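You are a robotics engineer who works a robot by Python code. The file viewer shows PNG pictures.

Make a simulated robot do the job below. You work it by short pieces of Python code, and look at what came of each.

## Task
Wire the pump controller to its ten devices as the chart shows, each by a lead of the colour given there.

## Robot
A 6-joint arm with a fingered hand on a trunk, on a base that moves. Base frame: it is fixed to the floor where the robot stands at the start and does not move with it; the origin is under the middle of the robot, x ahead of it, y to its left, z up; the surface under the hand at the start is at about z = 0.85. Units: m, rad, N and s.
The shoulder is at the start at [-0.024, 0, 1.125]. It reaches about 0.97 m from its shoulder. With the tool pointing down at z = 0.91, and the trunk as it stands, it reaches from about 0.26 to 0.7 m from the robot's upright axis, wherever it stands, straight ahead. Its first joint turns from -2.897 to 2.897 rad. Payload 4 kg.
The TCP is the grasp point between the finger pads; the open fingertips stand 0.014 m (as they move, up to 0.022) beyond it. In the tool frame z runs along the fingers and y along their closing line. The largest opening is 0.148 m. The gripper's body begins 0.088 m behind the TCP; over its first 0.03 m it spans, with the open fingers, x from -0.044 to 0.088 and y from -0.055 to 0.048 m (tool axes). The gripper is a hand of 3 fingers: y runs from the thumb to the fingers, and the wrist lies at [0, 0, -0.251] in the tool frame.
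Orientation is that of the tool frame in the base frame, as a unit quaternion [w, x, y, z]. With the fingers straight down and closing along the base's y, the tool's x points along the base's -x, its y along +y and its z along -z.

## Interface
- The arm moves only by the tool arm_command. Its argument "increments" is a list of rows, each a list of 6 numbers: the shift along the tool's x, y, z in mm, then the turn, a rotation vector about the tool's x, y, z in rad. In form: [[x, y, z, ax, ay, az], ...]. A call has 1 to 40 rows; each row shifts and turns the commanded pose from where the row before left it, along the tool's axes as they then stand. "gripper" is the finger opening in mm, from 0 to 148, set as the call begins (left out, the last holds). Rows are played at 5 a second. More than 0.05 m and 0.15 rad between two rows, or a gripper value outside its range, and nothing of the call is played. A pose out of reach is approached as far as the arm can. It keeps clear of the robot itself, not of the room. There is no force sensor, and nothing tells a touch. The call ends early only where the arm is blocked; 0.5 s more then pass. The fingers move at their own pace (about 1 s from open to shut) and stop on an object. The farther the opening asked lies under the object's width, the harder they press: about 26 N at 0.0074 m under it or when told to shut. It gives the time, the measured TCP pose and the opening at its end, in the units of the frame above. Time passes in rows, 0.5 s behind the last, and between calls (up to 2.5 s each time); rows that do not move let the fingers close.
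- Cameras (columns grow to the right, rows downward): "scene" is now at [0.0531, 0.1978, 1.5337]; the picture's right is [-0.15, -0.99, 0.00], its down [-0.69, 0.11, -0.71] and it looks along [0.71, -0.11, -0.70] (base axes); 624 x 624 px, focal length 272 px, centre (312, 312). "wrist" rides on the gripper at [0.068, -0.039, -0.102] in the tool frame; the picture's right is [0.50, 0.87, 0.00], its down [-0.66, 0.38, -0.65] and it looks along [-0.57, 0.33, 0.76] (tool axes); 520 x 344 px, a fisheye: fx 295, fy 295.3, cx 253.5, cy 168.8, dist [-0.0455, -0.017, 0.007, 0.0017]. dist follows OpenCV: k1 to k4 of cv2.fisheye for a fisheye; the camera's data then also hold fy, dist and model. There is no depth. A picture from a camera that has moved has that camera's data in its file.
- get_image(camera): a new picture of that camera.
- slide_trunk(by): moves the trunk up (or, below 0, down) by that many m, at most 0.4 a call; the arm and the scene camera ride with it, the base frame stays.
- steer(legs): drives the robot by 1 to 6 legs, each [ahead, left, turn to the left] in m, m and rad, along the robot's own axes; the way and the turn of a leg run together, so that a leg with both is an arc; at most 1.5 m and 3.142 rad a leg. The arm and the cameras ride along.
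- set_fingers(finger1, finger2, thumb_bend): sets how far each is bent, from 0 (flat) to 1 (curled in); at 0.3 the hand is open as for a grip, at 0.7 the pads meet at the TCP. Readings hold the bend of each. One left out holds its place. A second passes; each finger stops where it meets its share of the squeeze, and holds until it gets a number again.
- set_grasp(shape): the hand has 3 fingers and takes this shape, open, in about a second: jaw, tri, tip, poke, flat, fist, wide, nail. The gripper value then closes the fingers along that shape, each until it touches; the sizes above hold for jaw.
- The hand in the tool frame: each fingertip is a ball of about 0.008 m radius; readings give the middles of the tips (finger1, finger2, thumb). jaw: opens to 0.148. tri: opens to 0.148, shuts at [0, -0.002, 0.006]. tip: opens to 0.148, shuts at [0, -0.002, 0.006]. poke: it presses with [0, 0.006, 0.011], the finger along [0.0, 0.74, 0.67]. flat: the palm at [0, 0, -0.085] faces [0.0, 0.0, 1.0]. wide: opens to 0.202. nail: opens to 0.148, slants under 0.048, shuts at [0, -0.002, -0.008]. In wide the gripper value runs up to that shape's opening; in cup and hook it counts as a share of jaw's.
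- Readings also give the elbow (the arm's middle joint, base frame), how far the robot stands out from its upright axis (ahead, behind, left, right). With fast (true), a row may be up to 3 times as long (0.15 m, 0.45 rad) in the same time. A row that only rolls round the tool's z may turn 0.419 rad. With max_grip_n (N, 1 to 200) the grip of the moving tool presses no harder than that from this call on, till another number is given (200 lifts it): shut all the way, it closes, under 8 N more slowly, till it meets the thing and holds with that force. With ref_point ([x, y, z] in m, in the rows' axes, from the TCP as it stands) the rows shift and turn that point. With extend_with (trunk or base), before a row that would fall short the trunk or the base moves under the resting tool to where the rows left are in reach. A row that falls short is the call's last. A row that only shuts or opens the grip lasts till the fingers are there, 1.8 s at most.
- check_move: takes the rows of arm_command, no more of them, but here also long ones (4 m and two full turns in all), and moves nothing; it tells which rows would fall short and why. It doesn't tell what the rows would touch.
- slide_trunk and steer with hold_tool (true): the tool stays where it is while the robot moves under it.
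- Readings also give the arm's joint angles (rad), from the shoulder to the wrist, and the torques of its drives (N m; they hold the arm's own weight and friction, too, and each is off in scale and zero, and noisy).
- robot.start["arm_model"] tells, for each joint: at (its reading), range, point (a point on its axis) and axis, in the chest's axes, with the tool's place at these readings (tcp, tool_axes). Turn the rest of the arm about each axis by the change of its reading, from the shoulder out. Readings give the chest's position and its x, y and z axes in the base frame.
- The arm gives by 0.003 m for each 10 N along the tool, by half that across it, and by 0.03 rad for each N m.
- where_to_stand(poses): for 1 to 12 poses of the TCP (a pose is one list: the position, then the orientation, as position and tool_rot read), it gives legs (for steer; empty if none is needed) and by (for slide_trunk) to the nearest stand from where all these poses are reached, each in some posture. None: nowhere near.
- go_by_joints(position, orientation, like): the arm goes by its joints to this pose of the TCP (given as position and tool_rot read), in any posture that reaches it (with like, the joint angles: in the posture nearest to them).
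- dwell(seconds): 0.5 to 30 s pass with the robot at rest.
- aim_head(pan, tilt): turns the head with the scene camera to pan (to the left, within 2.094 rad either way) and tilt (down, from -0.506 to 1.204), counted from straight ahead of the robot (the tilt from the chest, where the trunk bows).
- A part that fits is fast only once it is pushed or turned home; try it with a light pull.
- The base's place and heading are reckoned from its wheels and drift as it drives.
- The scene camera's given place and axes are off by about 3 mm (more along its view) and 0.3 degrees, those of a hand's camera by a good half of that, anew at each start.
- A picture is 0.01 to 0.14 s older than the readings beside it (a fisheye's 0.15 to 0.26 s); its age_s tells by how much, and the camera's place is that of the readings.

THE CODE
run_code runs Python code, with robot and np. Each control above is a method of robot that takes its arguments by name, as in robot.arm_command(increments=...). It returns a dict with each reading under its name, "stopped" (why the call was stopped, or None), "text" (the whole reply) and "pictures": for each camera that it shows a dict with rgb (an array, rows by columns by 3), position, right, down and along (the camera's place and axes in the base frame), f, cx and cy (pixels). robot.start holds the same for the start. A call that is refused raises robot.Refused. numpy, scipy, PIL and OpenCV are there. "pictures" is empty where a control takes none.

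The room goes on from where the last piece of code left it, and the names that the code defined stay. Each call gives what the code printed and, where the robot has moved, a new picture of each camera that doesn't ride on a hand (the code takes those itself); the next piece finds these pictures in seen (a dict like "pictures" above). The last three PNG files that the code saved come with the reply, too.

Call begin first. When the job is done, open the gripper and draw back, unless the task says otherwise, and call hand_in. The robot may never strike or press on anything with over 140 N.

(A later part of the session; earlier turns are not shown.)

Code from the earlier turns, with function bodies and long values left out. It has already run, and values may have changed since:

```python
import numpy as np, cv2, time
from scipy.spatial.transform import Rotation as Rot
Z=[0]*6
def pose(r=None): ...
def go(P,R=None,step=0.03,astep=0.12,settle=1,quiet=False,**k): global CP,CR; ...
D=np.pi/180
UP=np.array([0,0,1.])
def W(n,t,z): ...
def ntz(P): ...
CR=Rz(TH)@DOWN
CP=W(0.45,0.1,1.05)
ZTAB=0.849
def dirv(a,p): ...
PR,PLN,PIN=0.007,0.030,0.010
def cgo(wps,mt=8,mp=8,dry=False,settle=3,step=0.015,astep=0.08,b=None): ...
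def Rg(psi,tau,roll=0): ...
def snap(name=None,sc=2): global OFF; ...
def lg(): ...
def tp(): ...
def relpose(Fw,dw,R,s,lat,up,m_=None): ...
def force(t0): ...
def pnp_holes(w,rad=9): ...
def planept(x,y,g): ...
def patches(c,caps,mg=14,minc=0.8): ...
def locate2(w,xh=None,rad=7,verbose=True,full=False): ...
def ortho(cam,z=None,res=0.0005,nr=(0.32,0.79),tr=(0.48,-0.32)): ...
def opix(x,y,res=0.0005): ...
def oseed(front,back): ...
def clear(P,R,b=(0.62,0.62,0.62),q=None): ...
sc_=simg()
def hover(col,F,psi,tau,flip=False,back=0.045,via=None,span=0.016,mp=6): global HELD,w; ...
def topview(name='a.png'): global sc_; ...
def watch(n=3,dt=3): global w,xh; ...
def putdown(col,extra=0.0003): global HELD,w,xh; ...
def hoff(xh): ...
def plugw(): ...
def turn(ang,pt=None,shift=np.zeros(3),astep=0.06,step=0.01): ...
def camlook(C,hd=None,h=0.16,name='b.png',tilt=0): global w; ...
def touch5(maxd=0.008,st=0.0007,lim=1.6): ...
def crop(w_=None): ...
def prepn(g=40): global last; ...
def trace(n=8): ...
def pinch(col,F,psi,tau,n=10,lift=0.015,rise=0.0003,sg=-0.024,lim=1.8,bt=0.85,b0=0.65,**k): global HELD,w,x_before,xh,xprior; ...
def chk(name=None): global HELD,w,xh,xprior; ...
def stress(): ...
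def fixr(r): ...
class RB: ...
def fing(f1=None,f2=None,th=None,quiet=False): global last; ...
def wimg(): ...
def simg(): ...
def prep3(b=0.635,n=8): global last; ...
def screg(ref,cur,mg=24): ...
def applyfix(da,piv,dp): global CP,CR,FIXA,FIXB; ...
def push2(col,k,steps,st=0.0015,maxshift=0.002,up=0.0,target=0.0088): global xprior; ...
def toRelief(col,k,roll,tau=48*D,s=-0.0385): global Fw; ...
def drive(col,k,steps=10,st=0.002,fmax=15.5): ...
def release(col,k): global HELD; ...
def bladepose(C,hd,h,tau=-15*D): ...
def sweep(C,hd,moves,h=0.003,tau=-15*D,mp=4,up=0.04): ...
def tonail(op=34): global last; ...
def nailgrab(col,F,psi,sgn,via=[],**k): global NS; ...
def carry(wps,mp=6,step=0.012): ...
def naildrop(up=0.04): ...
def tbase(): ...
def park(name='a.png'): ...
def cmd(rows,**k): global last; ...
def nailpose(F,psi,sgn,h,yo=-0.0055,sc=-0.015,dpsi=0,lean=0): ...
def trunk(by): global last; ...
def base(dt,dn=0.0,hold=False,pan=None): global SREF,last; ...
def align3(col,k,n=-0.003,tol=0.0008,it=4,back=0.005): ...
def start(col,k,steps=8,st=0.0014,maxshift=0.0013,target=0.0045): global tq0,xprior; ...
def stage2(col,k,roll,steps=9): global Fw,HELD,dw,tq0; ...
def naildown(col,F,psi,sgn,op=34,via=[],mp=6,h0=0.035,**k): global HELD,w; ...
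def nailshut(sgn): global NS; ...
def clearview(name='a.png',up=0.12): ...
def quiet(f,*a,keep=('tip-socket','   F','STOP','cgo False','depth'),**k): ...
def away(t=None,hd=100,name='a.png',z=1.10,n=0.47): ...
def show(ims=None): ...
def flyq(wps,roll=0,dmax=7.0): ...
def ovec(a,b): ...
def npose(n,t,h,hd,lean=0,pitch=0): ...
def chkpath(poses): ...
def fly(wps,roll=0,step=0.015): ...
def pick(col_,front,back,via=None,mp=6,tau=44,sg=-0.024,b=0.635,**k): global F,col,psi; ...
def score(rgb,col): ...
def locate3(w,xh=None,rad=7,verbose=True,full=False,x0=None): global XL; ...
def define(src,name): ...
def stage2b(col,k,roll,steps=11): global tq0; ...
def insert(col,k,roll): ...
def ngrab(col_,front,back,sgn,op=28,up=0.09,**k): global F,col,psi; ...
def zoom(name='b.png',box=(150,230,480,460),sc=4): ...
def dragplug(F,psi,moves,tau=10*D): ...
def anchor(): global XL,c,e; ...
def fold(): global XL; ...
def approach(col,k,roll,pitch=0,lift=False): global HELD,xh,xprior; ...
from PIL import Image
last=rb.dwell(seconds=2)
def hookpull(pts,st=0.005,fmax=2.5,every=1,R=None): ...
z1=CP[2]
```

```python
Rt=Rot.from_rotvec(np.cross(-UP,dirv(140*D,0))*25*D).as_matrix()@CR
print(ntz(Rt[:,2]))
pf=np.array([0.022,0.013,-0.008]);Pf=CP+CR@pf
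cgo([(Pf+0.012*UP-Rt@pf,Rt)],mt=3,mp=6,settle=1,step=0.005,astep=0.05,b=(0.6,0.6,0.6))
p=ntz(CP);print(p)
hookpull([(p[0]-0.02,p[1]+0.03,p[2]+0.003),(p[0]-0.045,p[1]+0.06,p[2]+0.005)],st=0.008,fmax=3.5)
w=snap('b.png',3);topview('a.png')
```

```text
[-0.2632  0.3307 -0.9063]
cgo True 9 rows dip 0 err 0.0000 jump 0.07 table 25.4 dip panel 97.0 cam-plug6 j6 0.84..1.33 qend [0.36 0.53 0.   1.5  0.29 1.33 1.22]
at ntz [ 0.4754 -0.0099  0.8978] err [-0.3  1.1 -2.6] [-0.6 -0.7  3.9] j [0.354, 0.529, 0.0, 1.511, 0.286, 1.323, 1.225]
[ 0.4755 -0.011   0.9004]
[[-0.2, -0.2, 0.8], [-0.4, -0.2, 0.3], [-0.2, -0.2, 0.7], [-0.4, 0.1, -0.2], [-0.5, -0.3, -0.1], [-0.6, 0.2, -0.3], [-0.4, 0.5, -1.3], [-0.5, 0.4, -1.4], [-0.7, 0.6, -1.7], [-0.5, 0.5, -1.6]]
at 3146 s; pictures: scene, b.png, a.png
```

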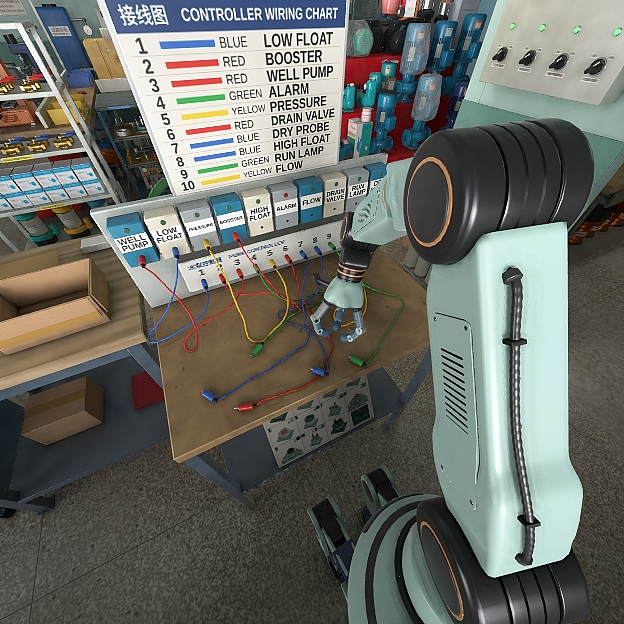

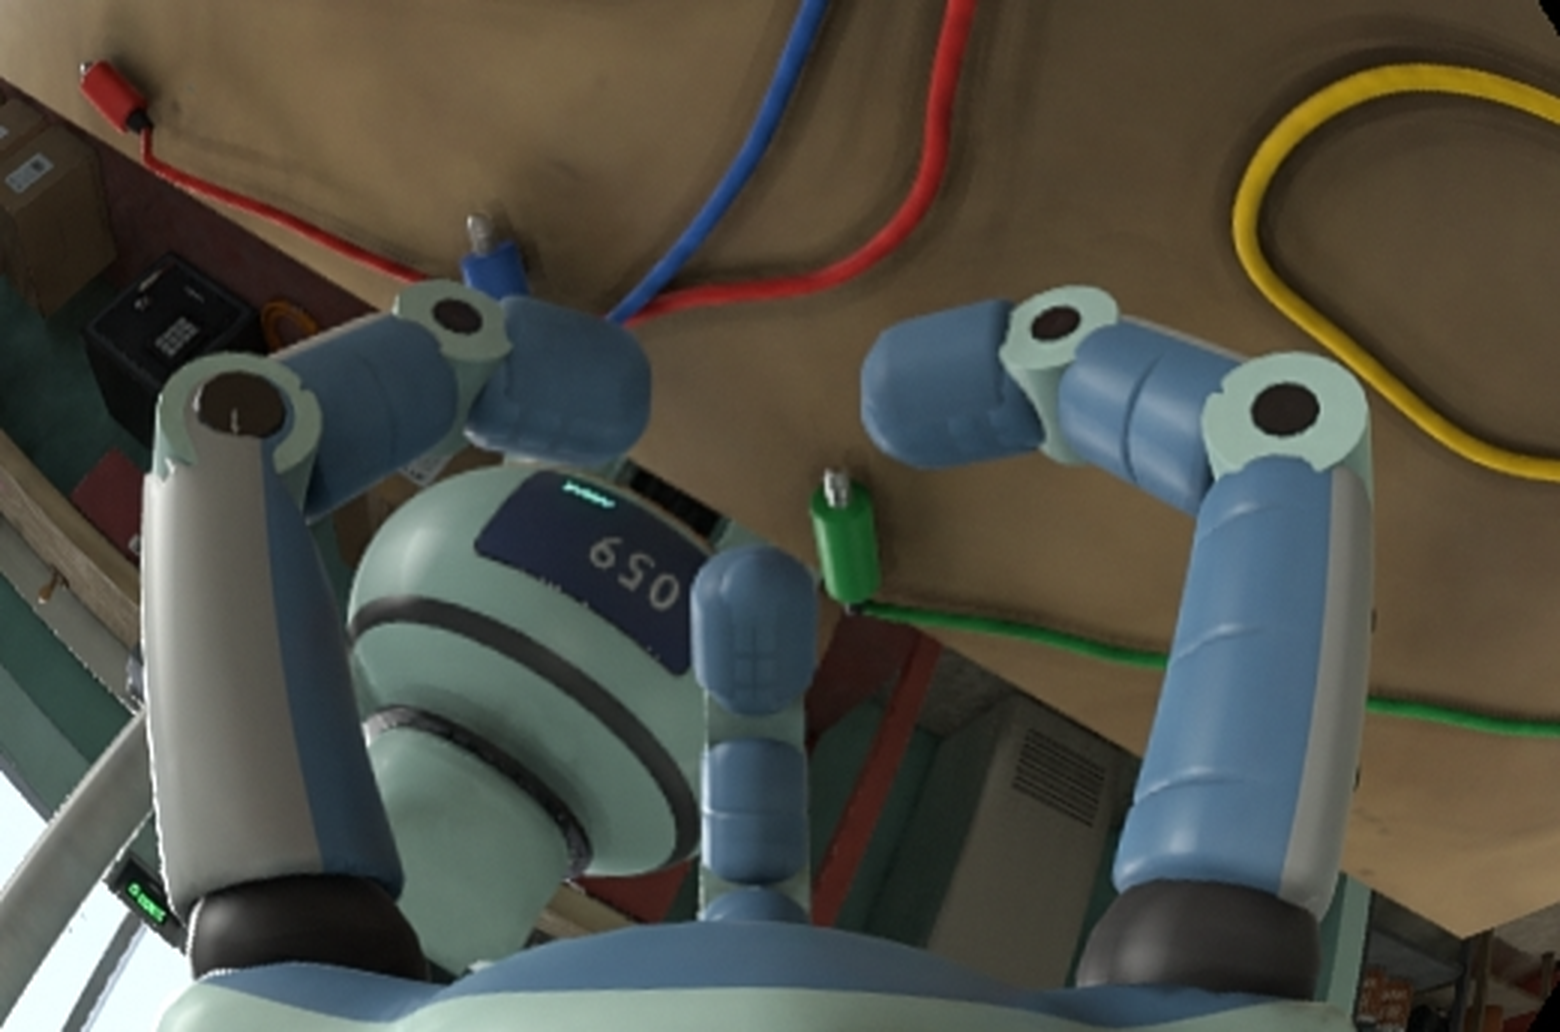

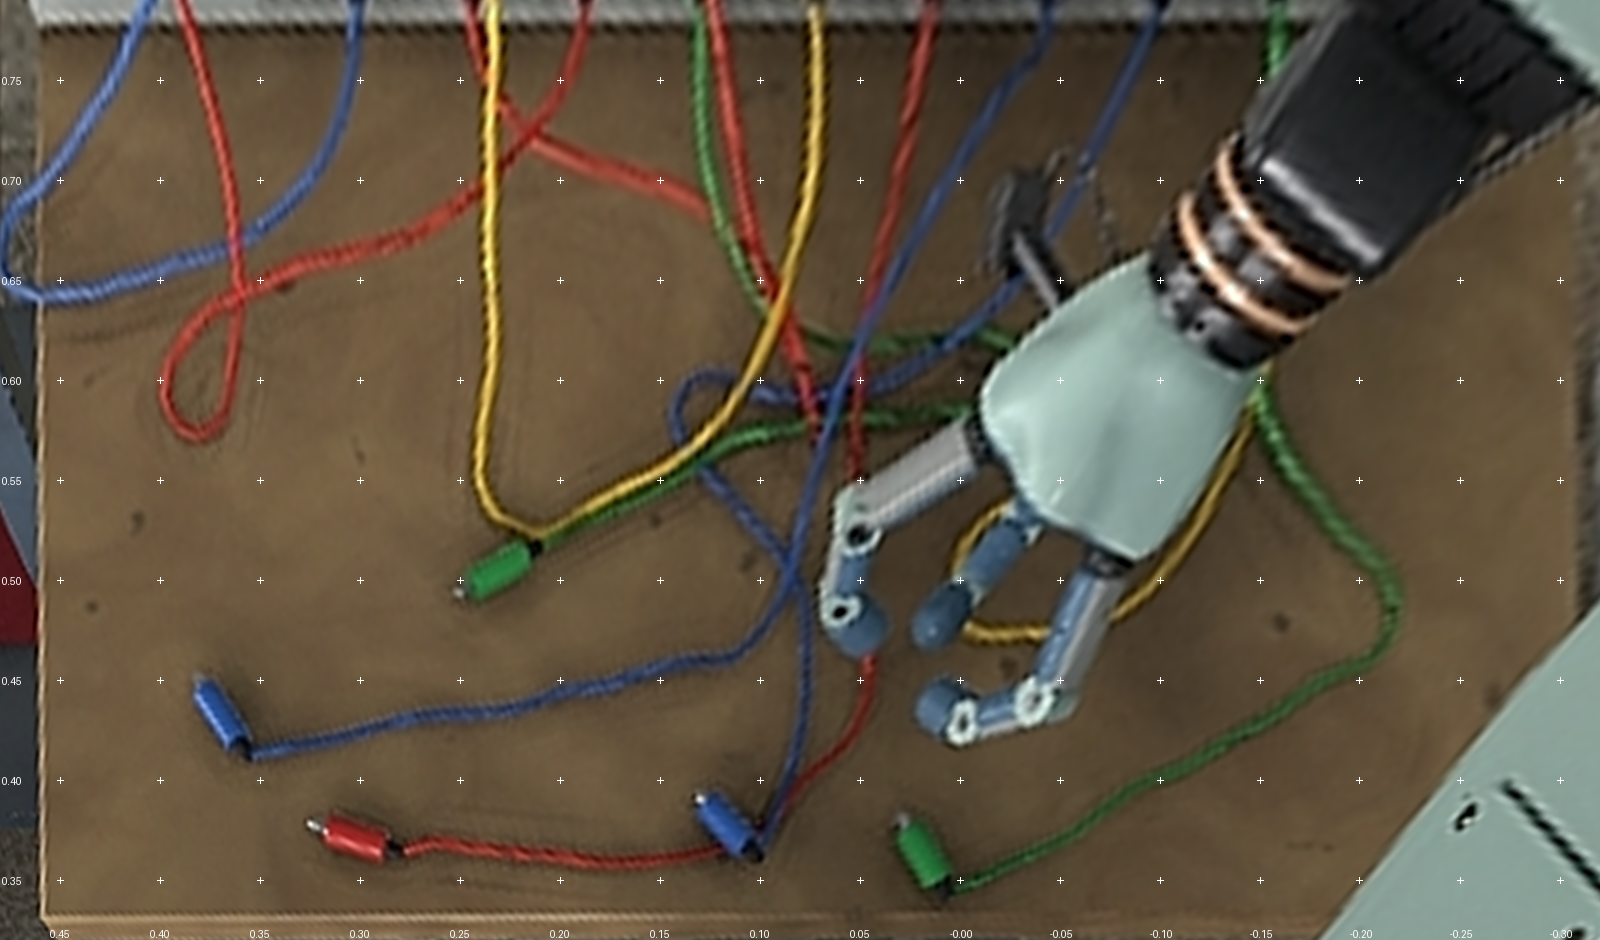

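```python
cgo([(CP+0.08*UP,CR),(W(0.46,0.18,1.08),Rg(110*D,10*D))],step=0.03,astep=0.12,settle=1,b=(0.6,0.6,0.6));topview('a.png')
Image.fromarray(sc_['rgb'][200:400,270:470]).resize((1200,1200),Image.LANCZOS).save('b.png')
```

```text
cgo True 9 rows dip 0 err 0.0000 jump 0.07 table 63.5 dip panel 150.7 cam-plug5 j6 1.27..1.39 qend [-0.09  0.05  0.    1.65  0.16  1.27  1.46]
at ntz [0.4582 0.1815 1.0774] err [-2.1  1.1 -2.6] [-1.5 -2.8  7. ] j [-0.103, 0.044, 0.0, 1.663, 0.159, 1.264, 1.466]
at 3149 s; pictures: scene, a.png, b.png
```

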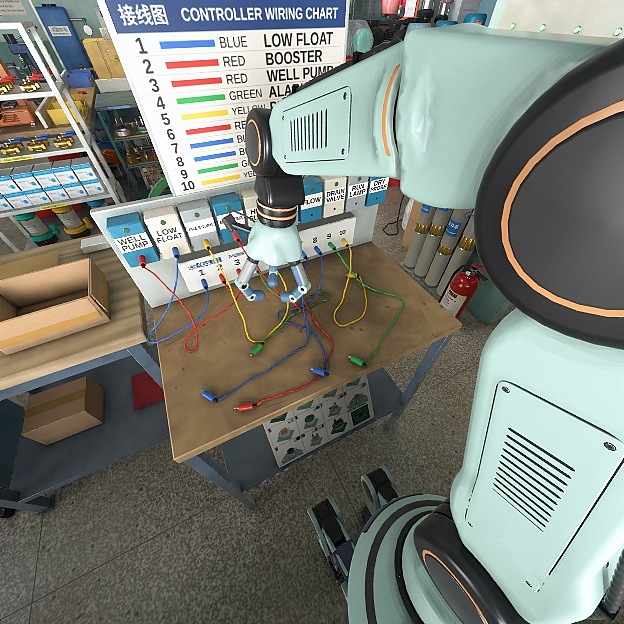

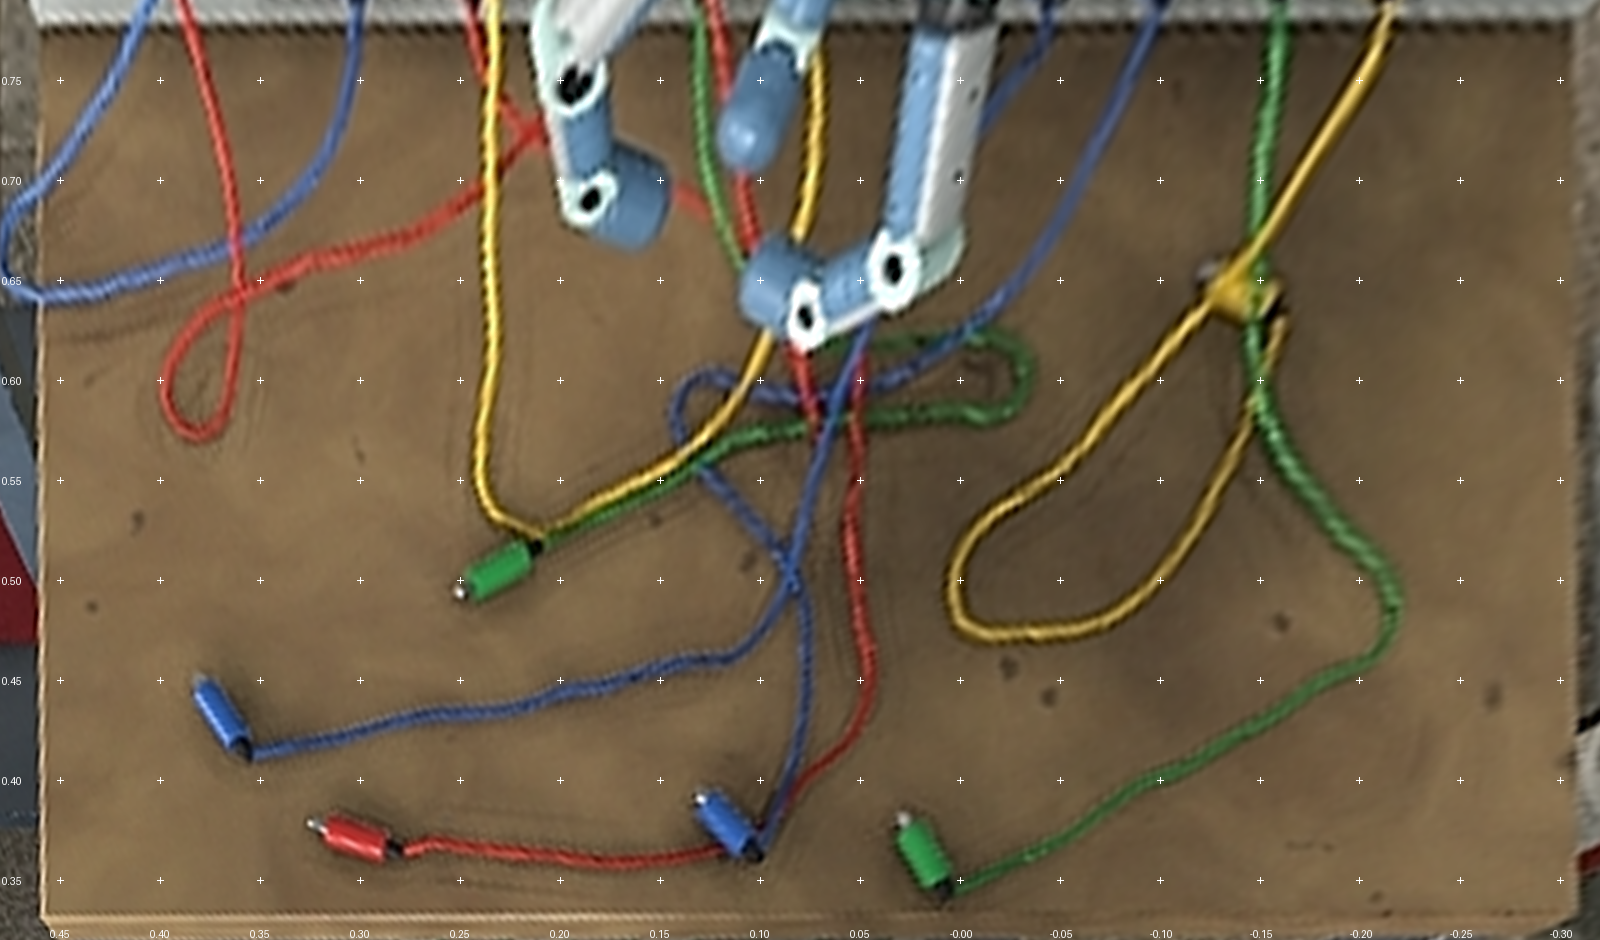

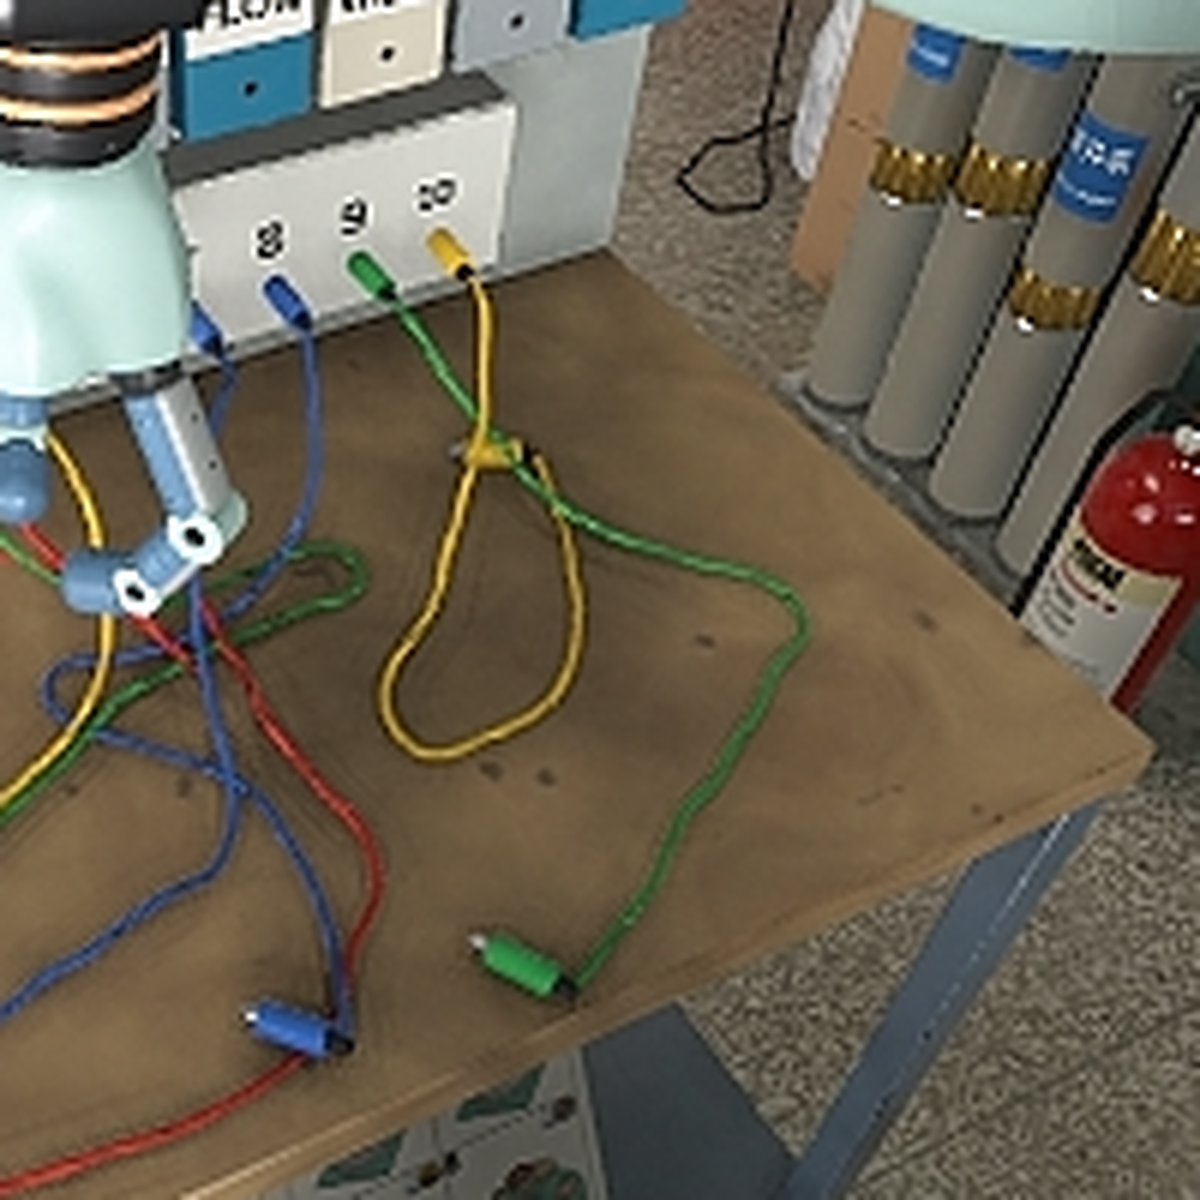

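```python
cmd([Z]*3,gripper=24,max_grip_n=20);NS=1
Fc=W(0.522,-0.109,ZTAB+PR);hc=-17*D
cgo([nailpose(Fc,hc,1,0.10,sc=0),nailpose(Fc,hc,1,0.03,sc=0)],mt=-5,mp=6,settle=2,step=0.02,astep=0.1,b=(0.6,0.6,0.6));w=snap()
ortho(w,z=ZTAB+0.002).crop((900,300,1600,800)).resize((1400,1000)).save('a.png')
P,R=nailpose(Fc,hc,1,0.007,sc=0);go(P,R,step=0.006,settle=2,quiet=True);w=snap('b.png',3);lg()
```

```text
cgo True 21 rows dip 0 err 0.0000 jump 0.04 table 27.5 dip panel 78.9 cam-plug8 j6 0.92..1.26 qend [0.41 0.5  0.   1.56 0.09 0.92 1.61]
at ntz [ 0.5182 -0.114   0.8779] err [-1.1 -0.4 -2.1] [-2.3 -1.7  4.9] j [0.405, 0.494, 0.0, 1.571, 0.089, 0.909, 1.607]
   3156.1 [0.69, 0.69, 0.57] [[16.6, 9.9, -7.9], [-17.1, 9.7, -8.4], [-0.1, -20.5, -8.2]] [0.87, -20.47, 0.46, -6.49, 0.13, -0.08, 0.04]
at 3156 s; pictures: scene, a.png, b.png
```

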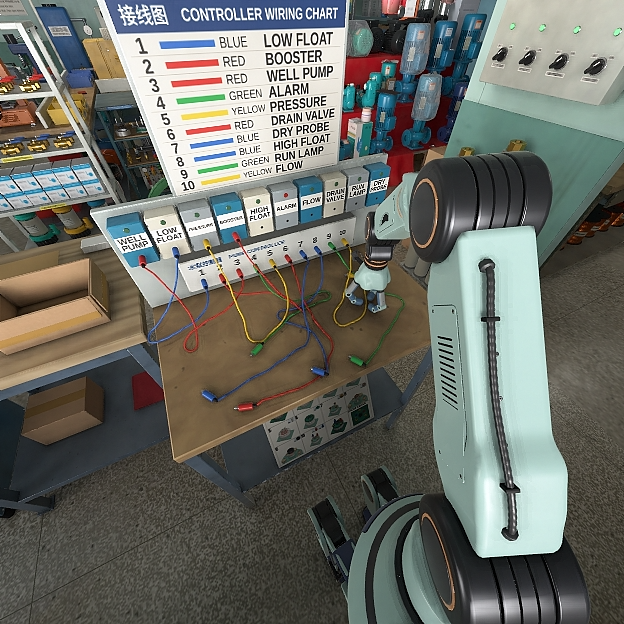

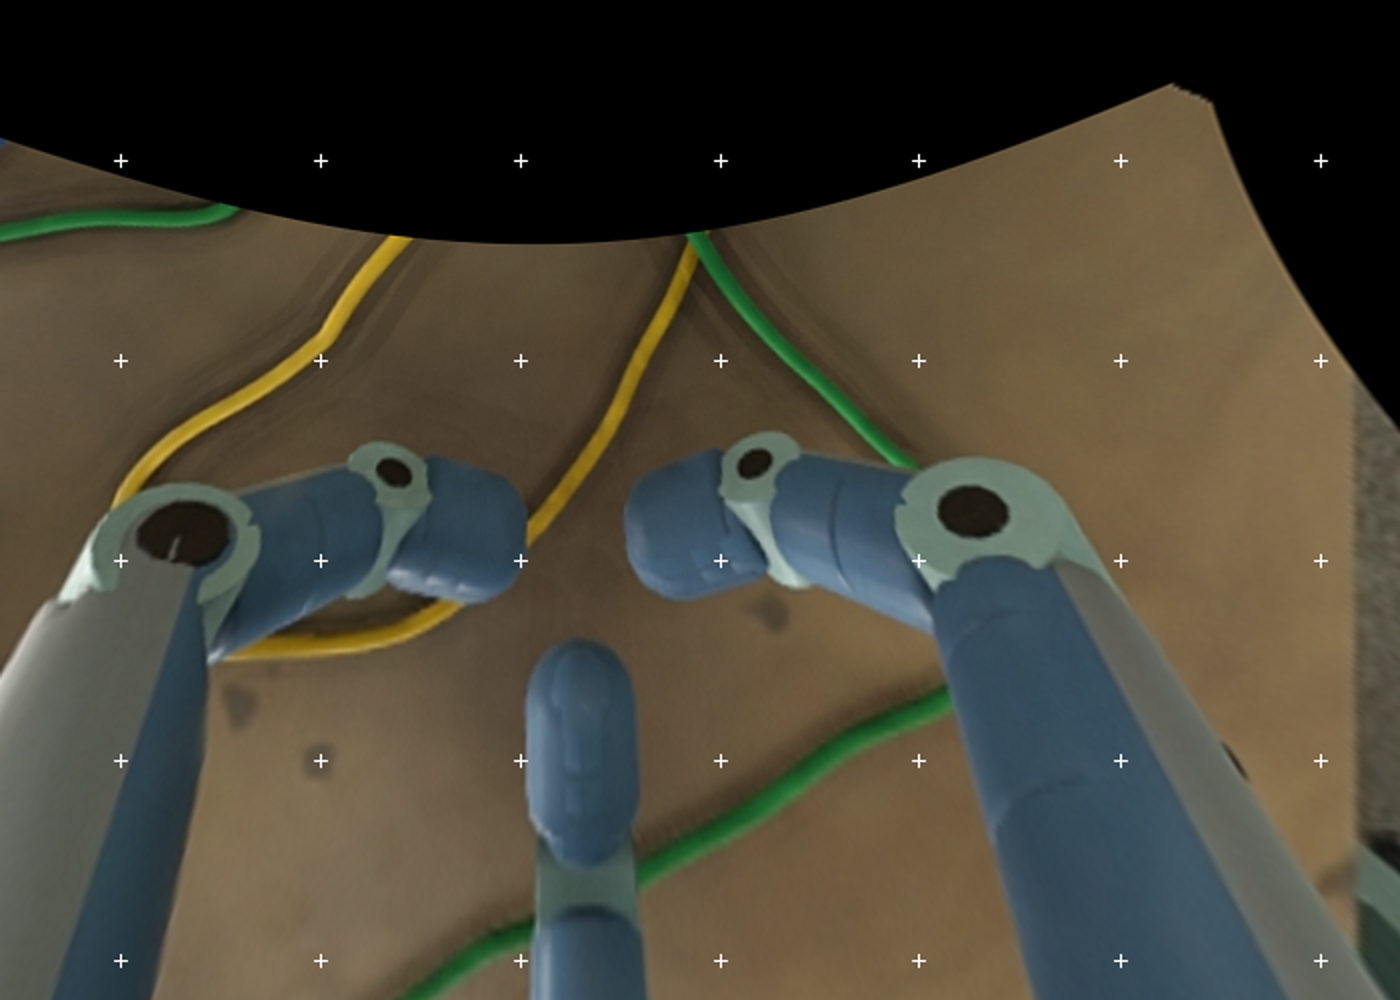

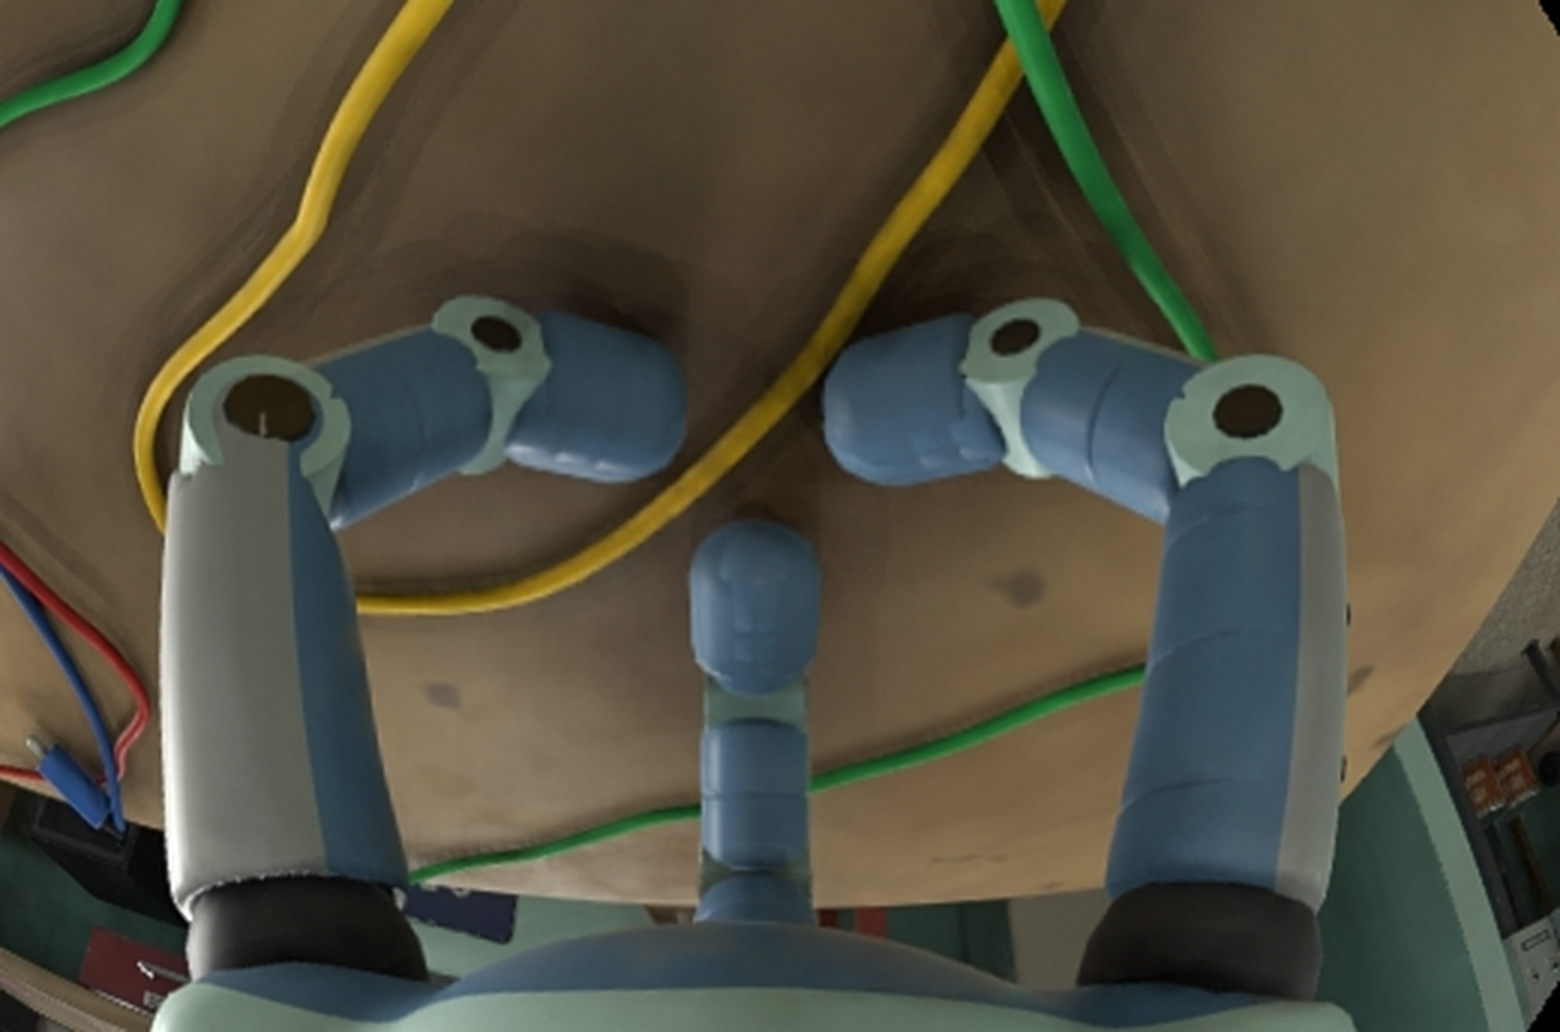

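```python
touch5();cmd([Z]*7,gripper=0,max_grip_n=5);lg();snap('a.png',3)
go(CP+0.004*UP,step=0.002,settle=0,quiet=True);go(CP+0.010*UP,step=0.004,settle=2,quiet=True);lg();print(last['finger_gap']);w=snap('b.png',3)
```

```text
touch after 6.3 mm [ 1.48  1.33 -0.11] z 0.8501
   3162.0 [0.74, 0.74, 0.63] [[7.7, 3.7, -6.8], [-7.1, 4.3, -6.6], [-0.1, -9.2, -6.8]] [0.35, -17.85, 0.31, -4.85, 0.22, 0.02, 0.05]
   3164.0 [0.74, 0.74, 0.63] [[7.7, 3.7, -6.8], [-7.1, 4.3, -6.6], [-0.1, -9.2, -6.8]] [0.41, -19.94, 0.09, -6.41, 0.08, -0.03, 0.02]
0.0001
at 3164 s; pictures: scene, a.png, b.png
```

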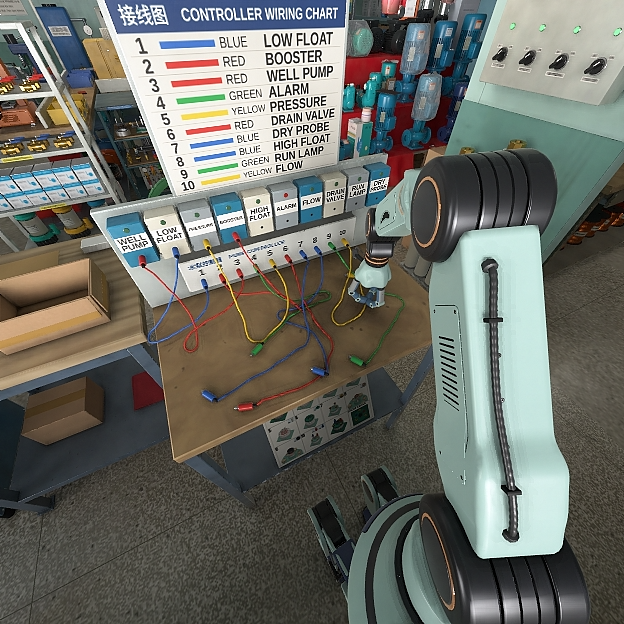

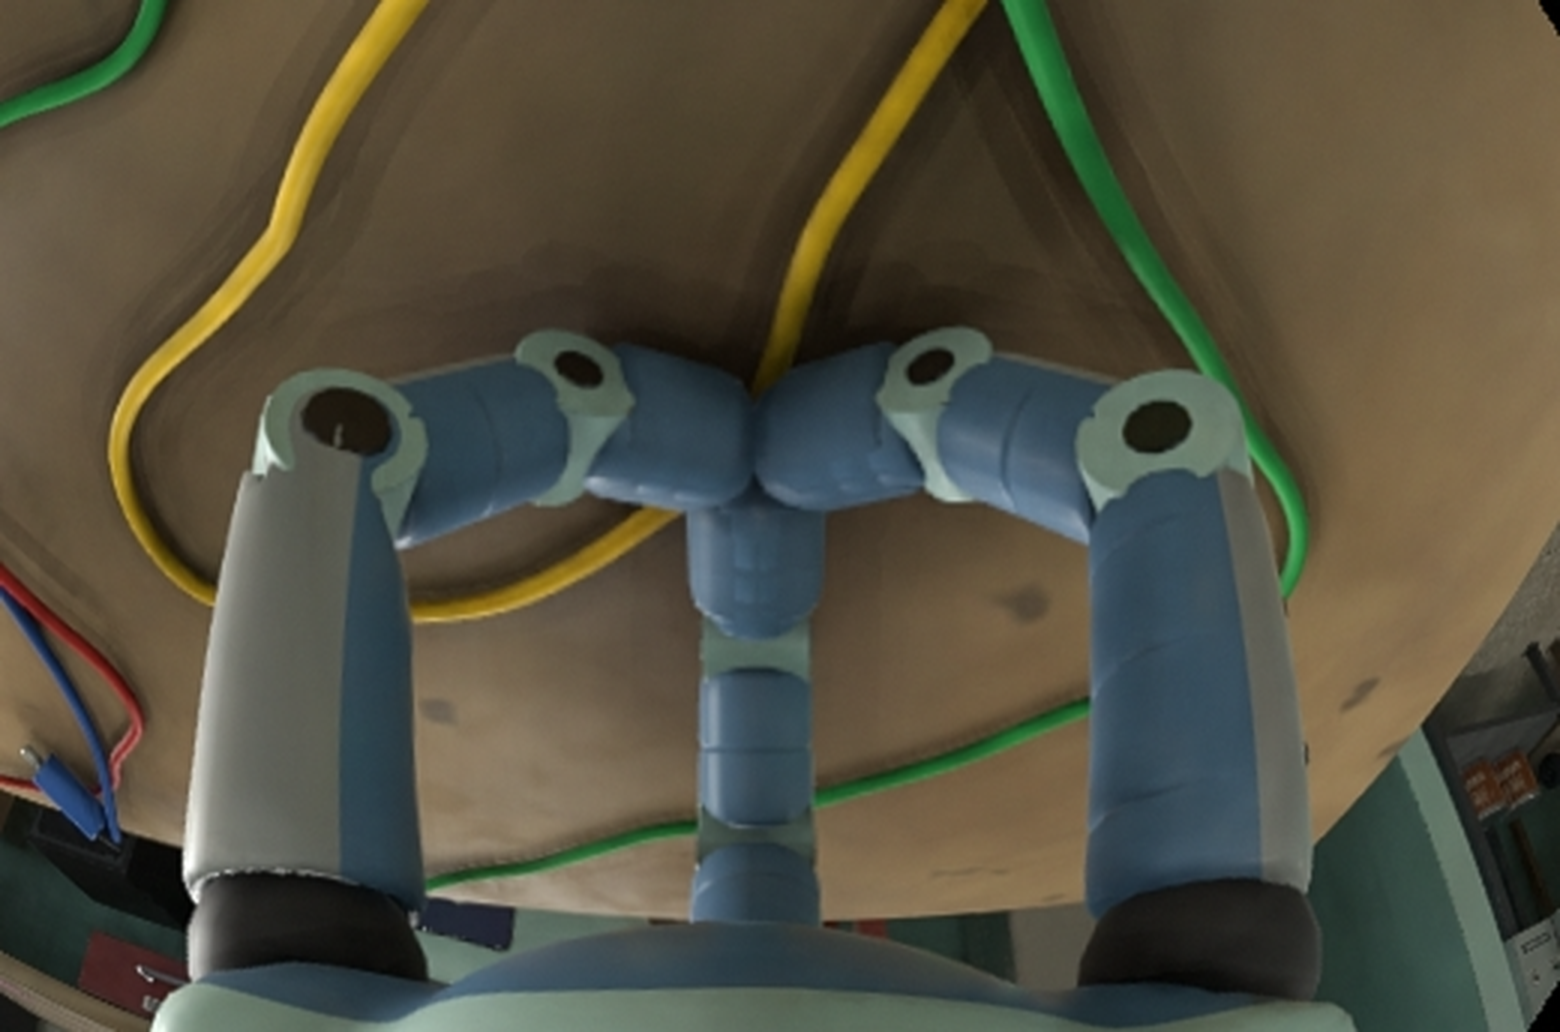

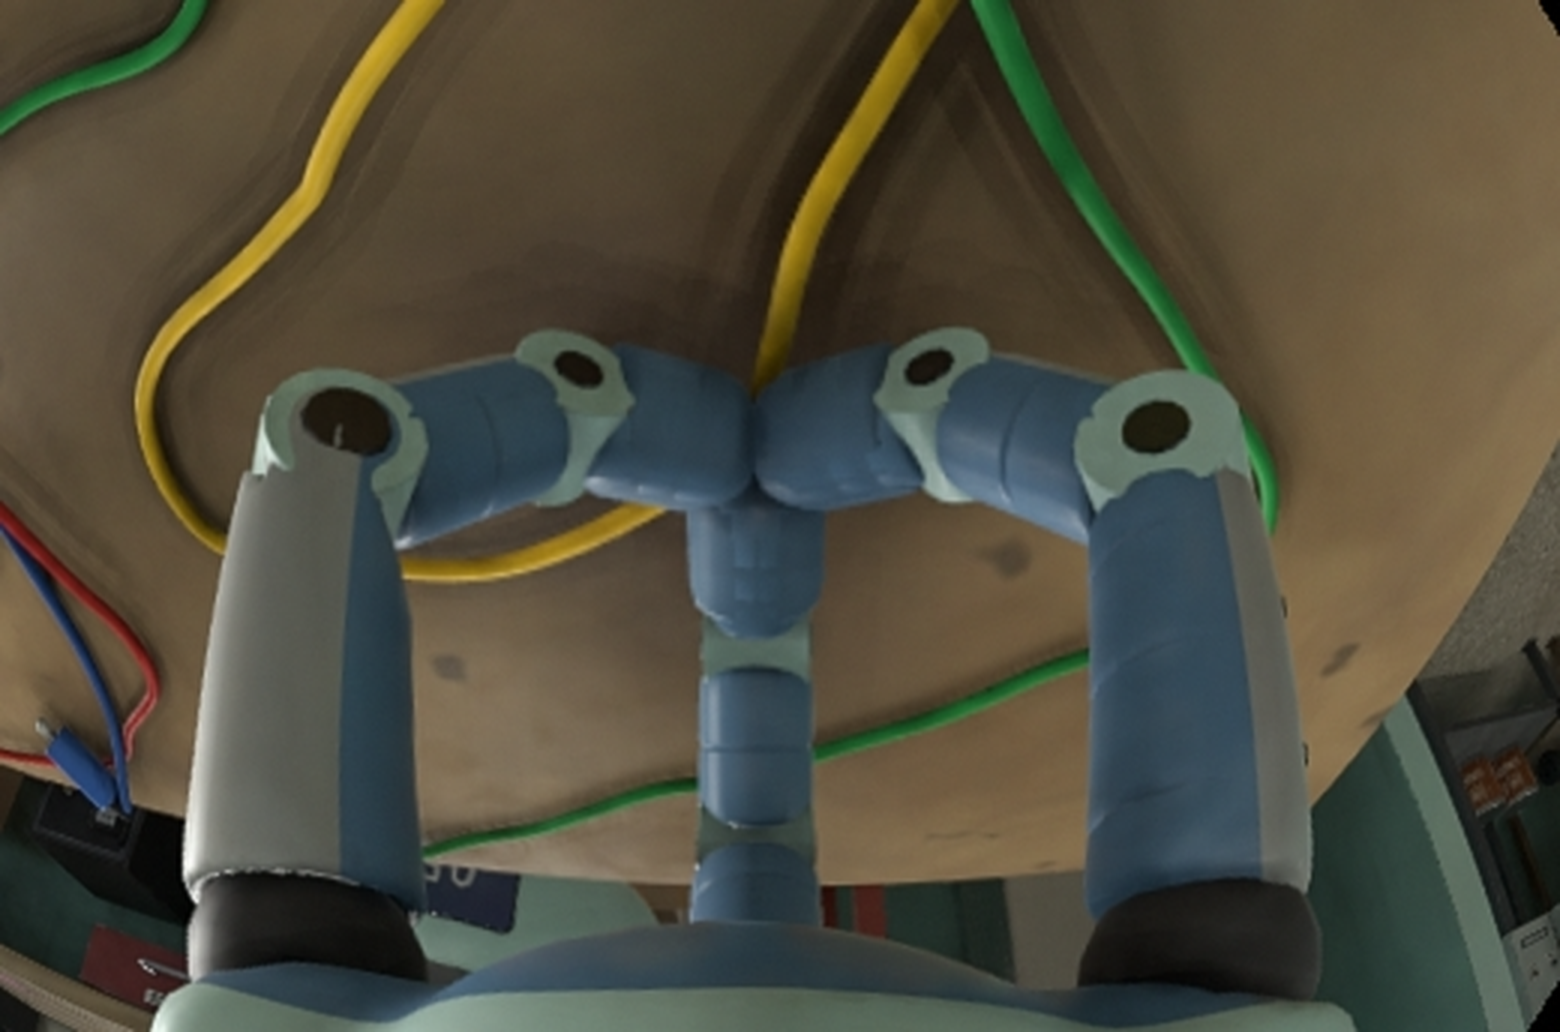

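```python
z1=CP[2]
hookpull([(0.485,-0.075,z1),(0.44,-0.06,z1+0.002),(0.395,-0.06,z1+0.004)],st=0.012,fmax=4)
w=snap('b.png',3);topview('a.png')
```

```text
STOP [[0.1, 0.2, -0.4], [-0.2, 0.4, 0.3], [-0.1, 0.1, -0.6], [0.4, 0.3, -1.7], [-0.2, 0.0, -1.8], [0.3, 0.2, -2.5], [-0.1, 0.1, -3.3], [-0.2, 0.0, -4.3]]
at 3172 s; pictures: scene, b.png, a.png
```

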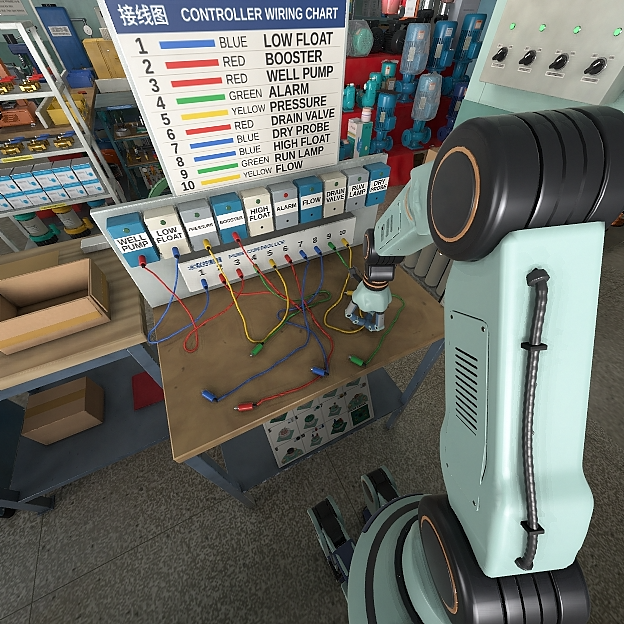

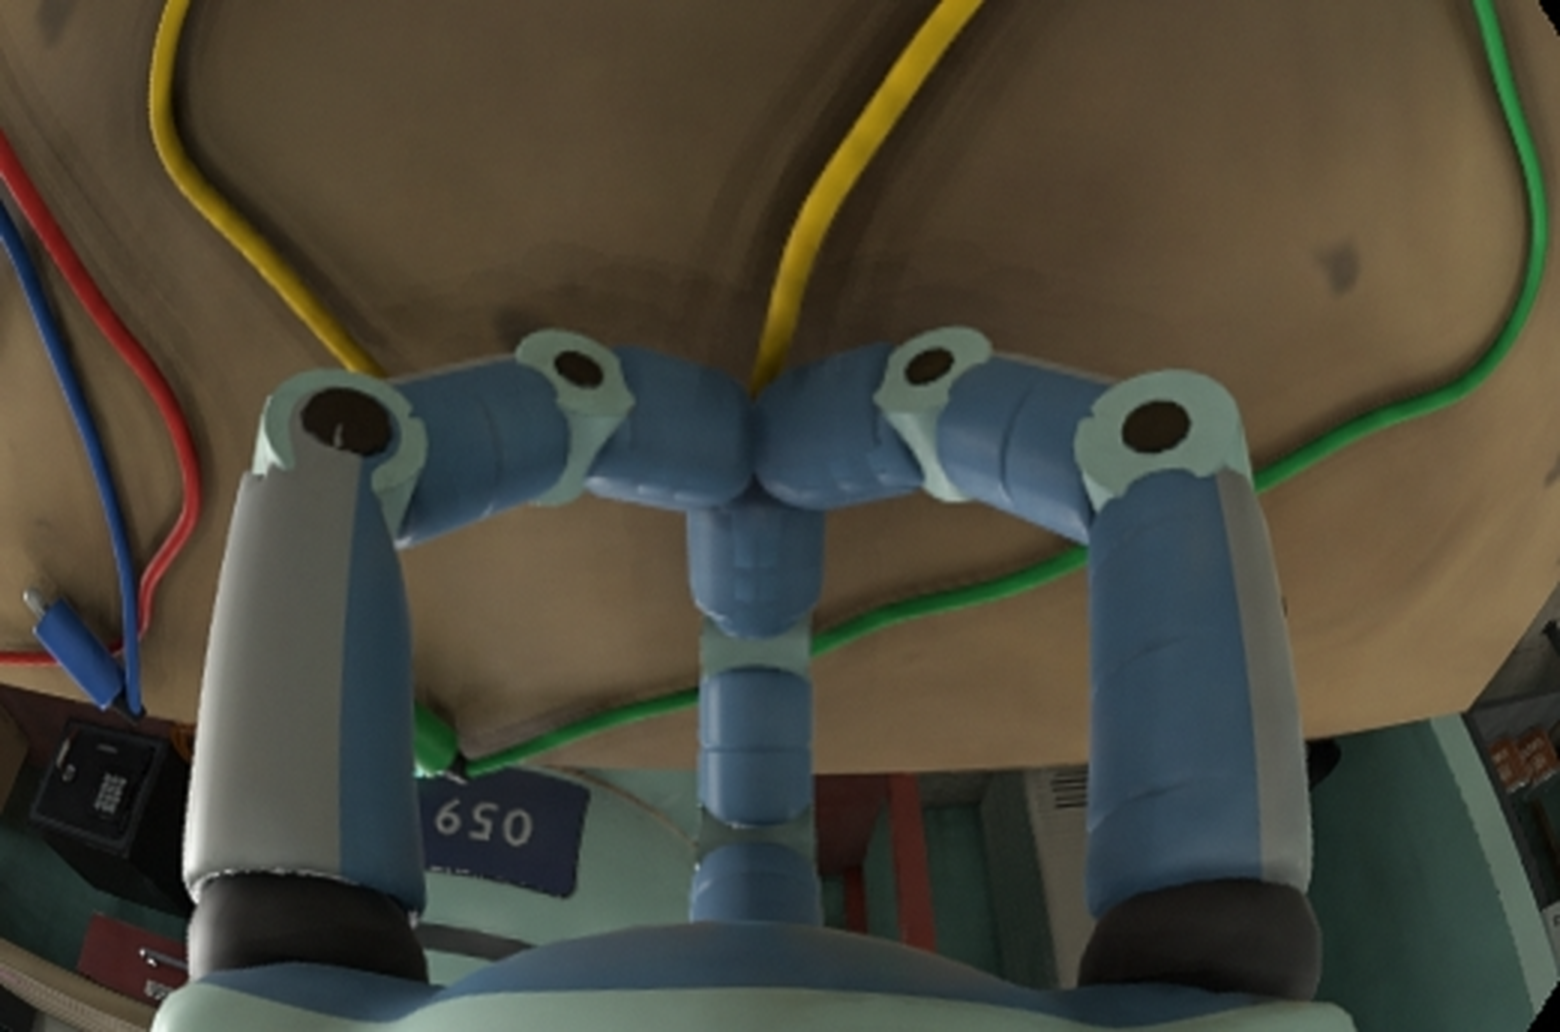

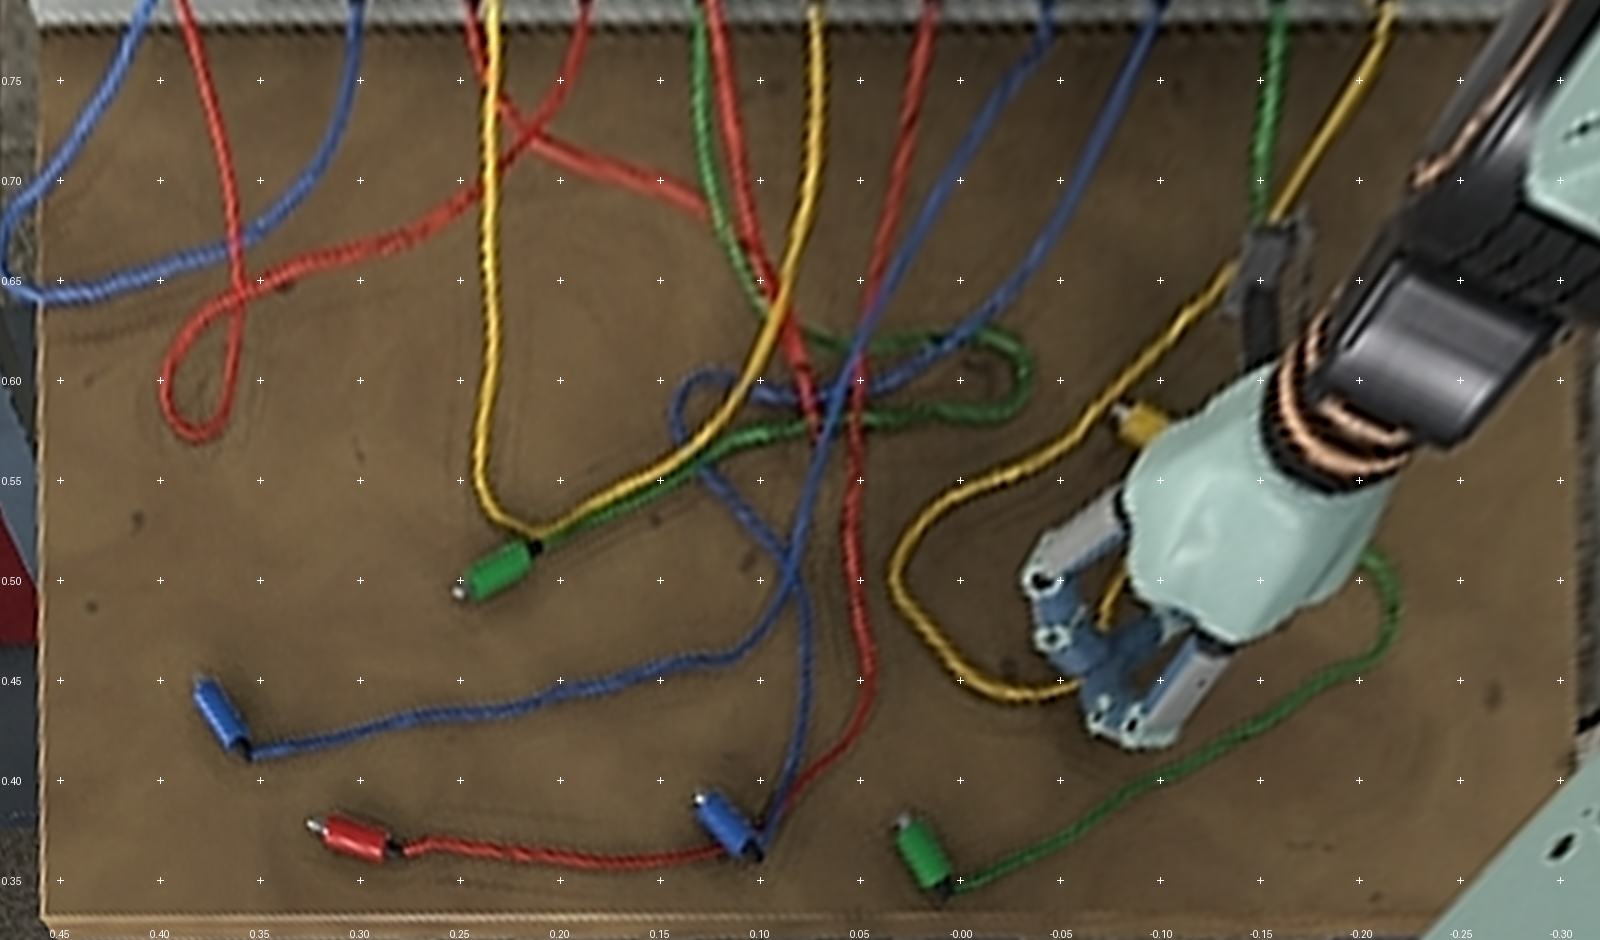

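```python
def hookpull(pts,st=0.005,fmax=2.5):
    t0=np.array(last['joint torques']);fs=[]
    for p in pts:
        T=W(*p[:3]);P0=CP.copy();n_=max(1,int(np.ceil(np.linalg.norm(T-P0)/st)))
        for i in range(1,n_+1):
            go(P0+(T-P0)*i/n_,step=0.004,settle=0,quiet=True);f=force(t0);fs.append(np.round(f,1).tolist())
            if np.linalg.norm(f[:2])>fmax: print('STOP',fs);return False
    print(fs);return True
hookpull([(0.385,-0.055,z1+0.004)],st=0.012,fmax=3)
go(CP-0.006*UP,step=0.003,settle=0,quiet=True);cmd([Z]*5,gripper=24);go(CP+0.05*UP,step=0.01,settle=0,quiet=True)
cgo([(CP+0.05*UP,CR),(W(0.46,0.18,1.08),Rg(110*D,10*D))],step=0.03,astep=0.12,settle=1,b=(0.6,0.6,0.6));prep3();topview('a.png')
```

```text
[[0.1, -0.0, -0.2], [0.3, 0.4, -1.3], [0.3, -0.1, -2.1], [0.4, -0.1, -2.8], [0.2, 0.2, -3.4], [0.4, 0.1, -5.2]]
cgo True 12 rows dip 0 err 0.0000 jump 0.08 table 85.2 dip panel 182.3 cam j6 0.83..1.27 qend [-0.09  0.05  0.    1.65  0.16  1.27  1.46]
at ntz [0.458  0.1807 1.0768] err [-2.1  0.2 -3.2] [-6.1  0.2  9.4] j [-0.101, 0.045, 0.0, 1.663, 0.157, 1.264, 1.463]
   3195.1 [0.63, 0.63, 1.0] [[18.4, 10.6, 6.4], [-18.4, 11.2, 6.1], [-0.4, 28.0, -38.4]] [-0.95, -13.79, 0.45, -7.57, 0.24, 0.02, 0.02]
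at 3195 s; pictures: scene, a.png
```

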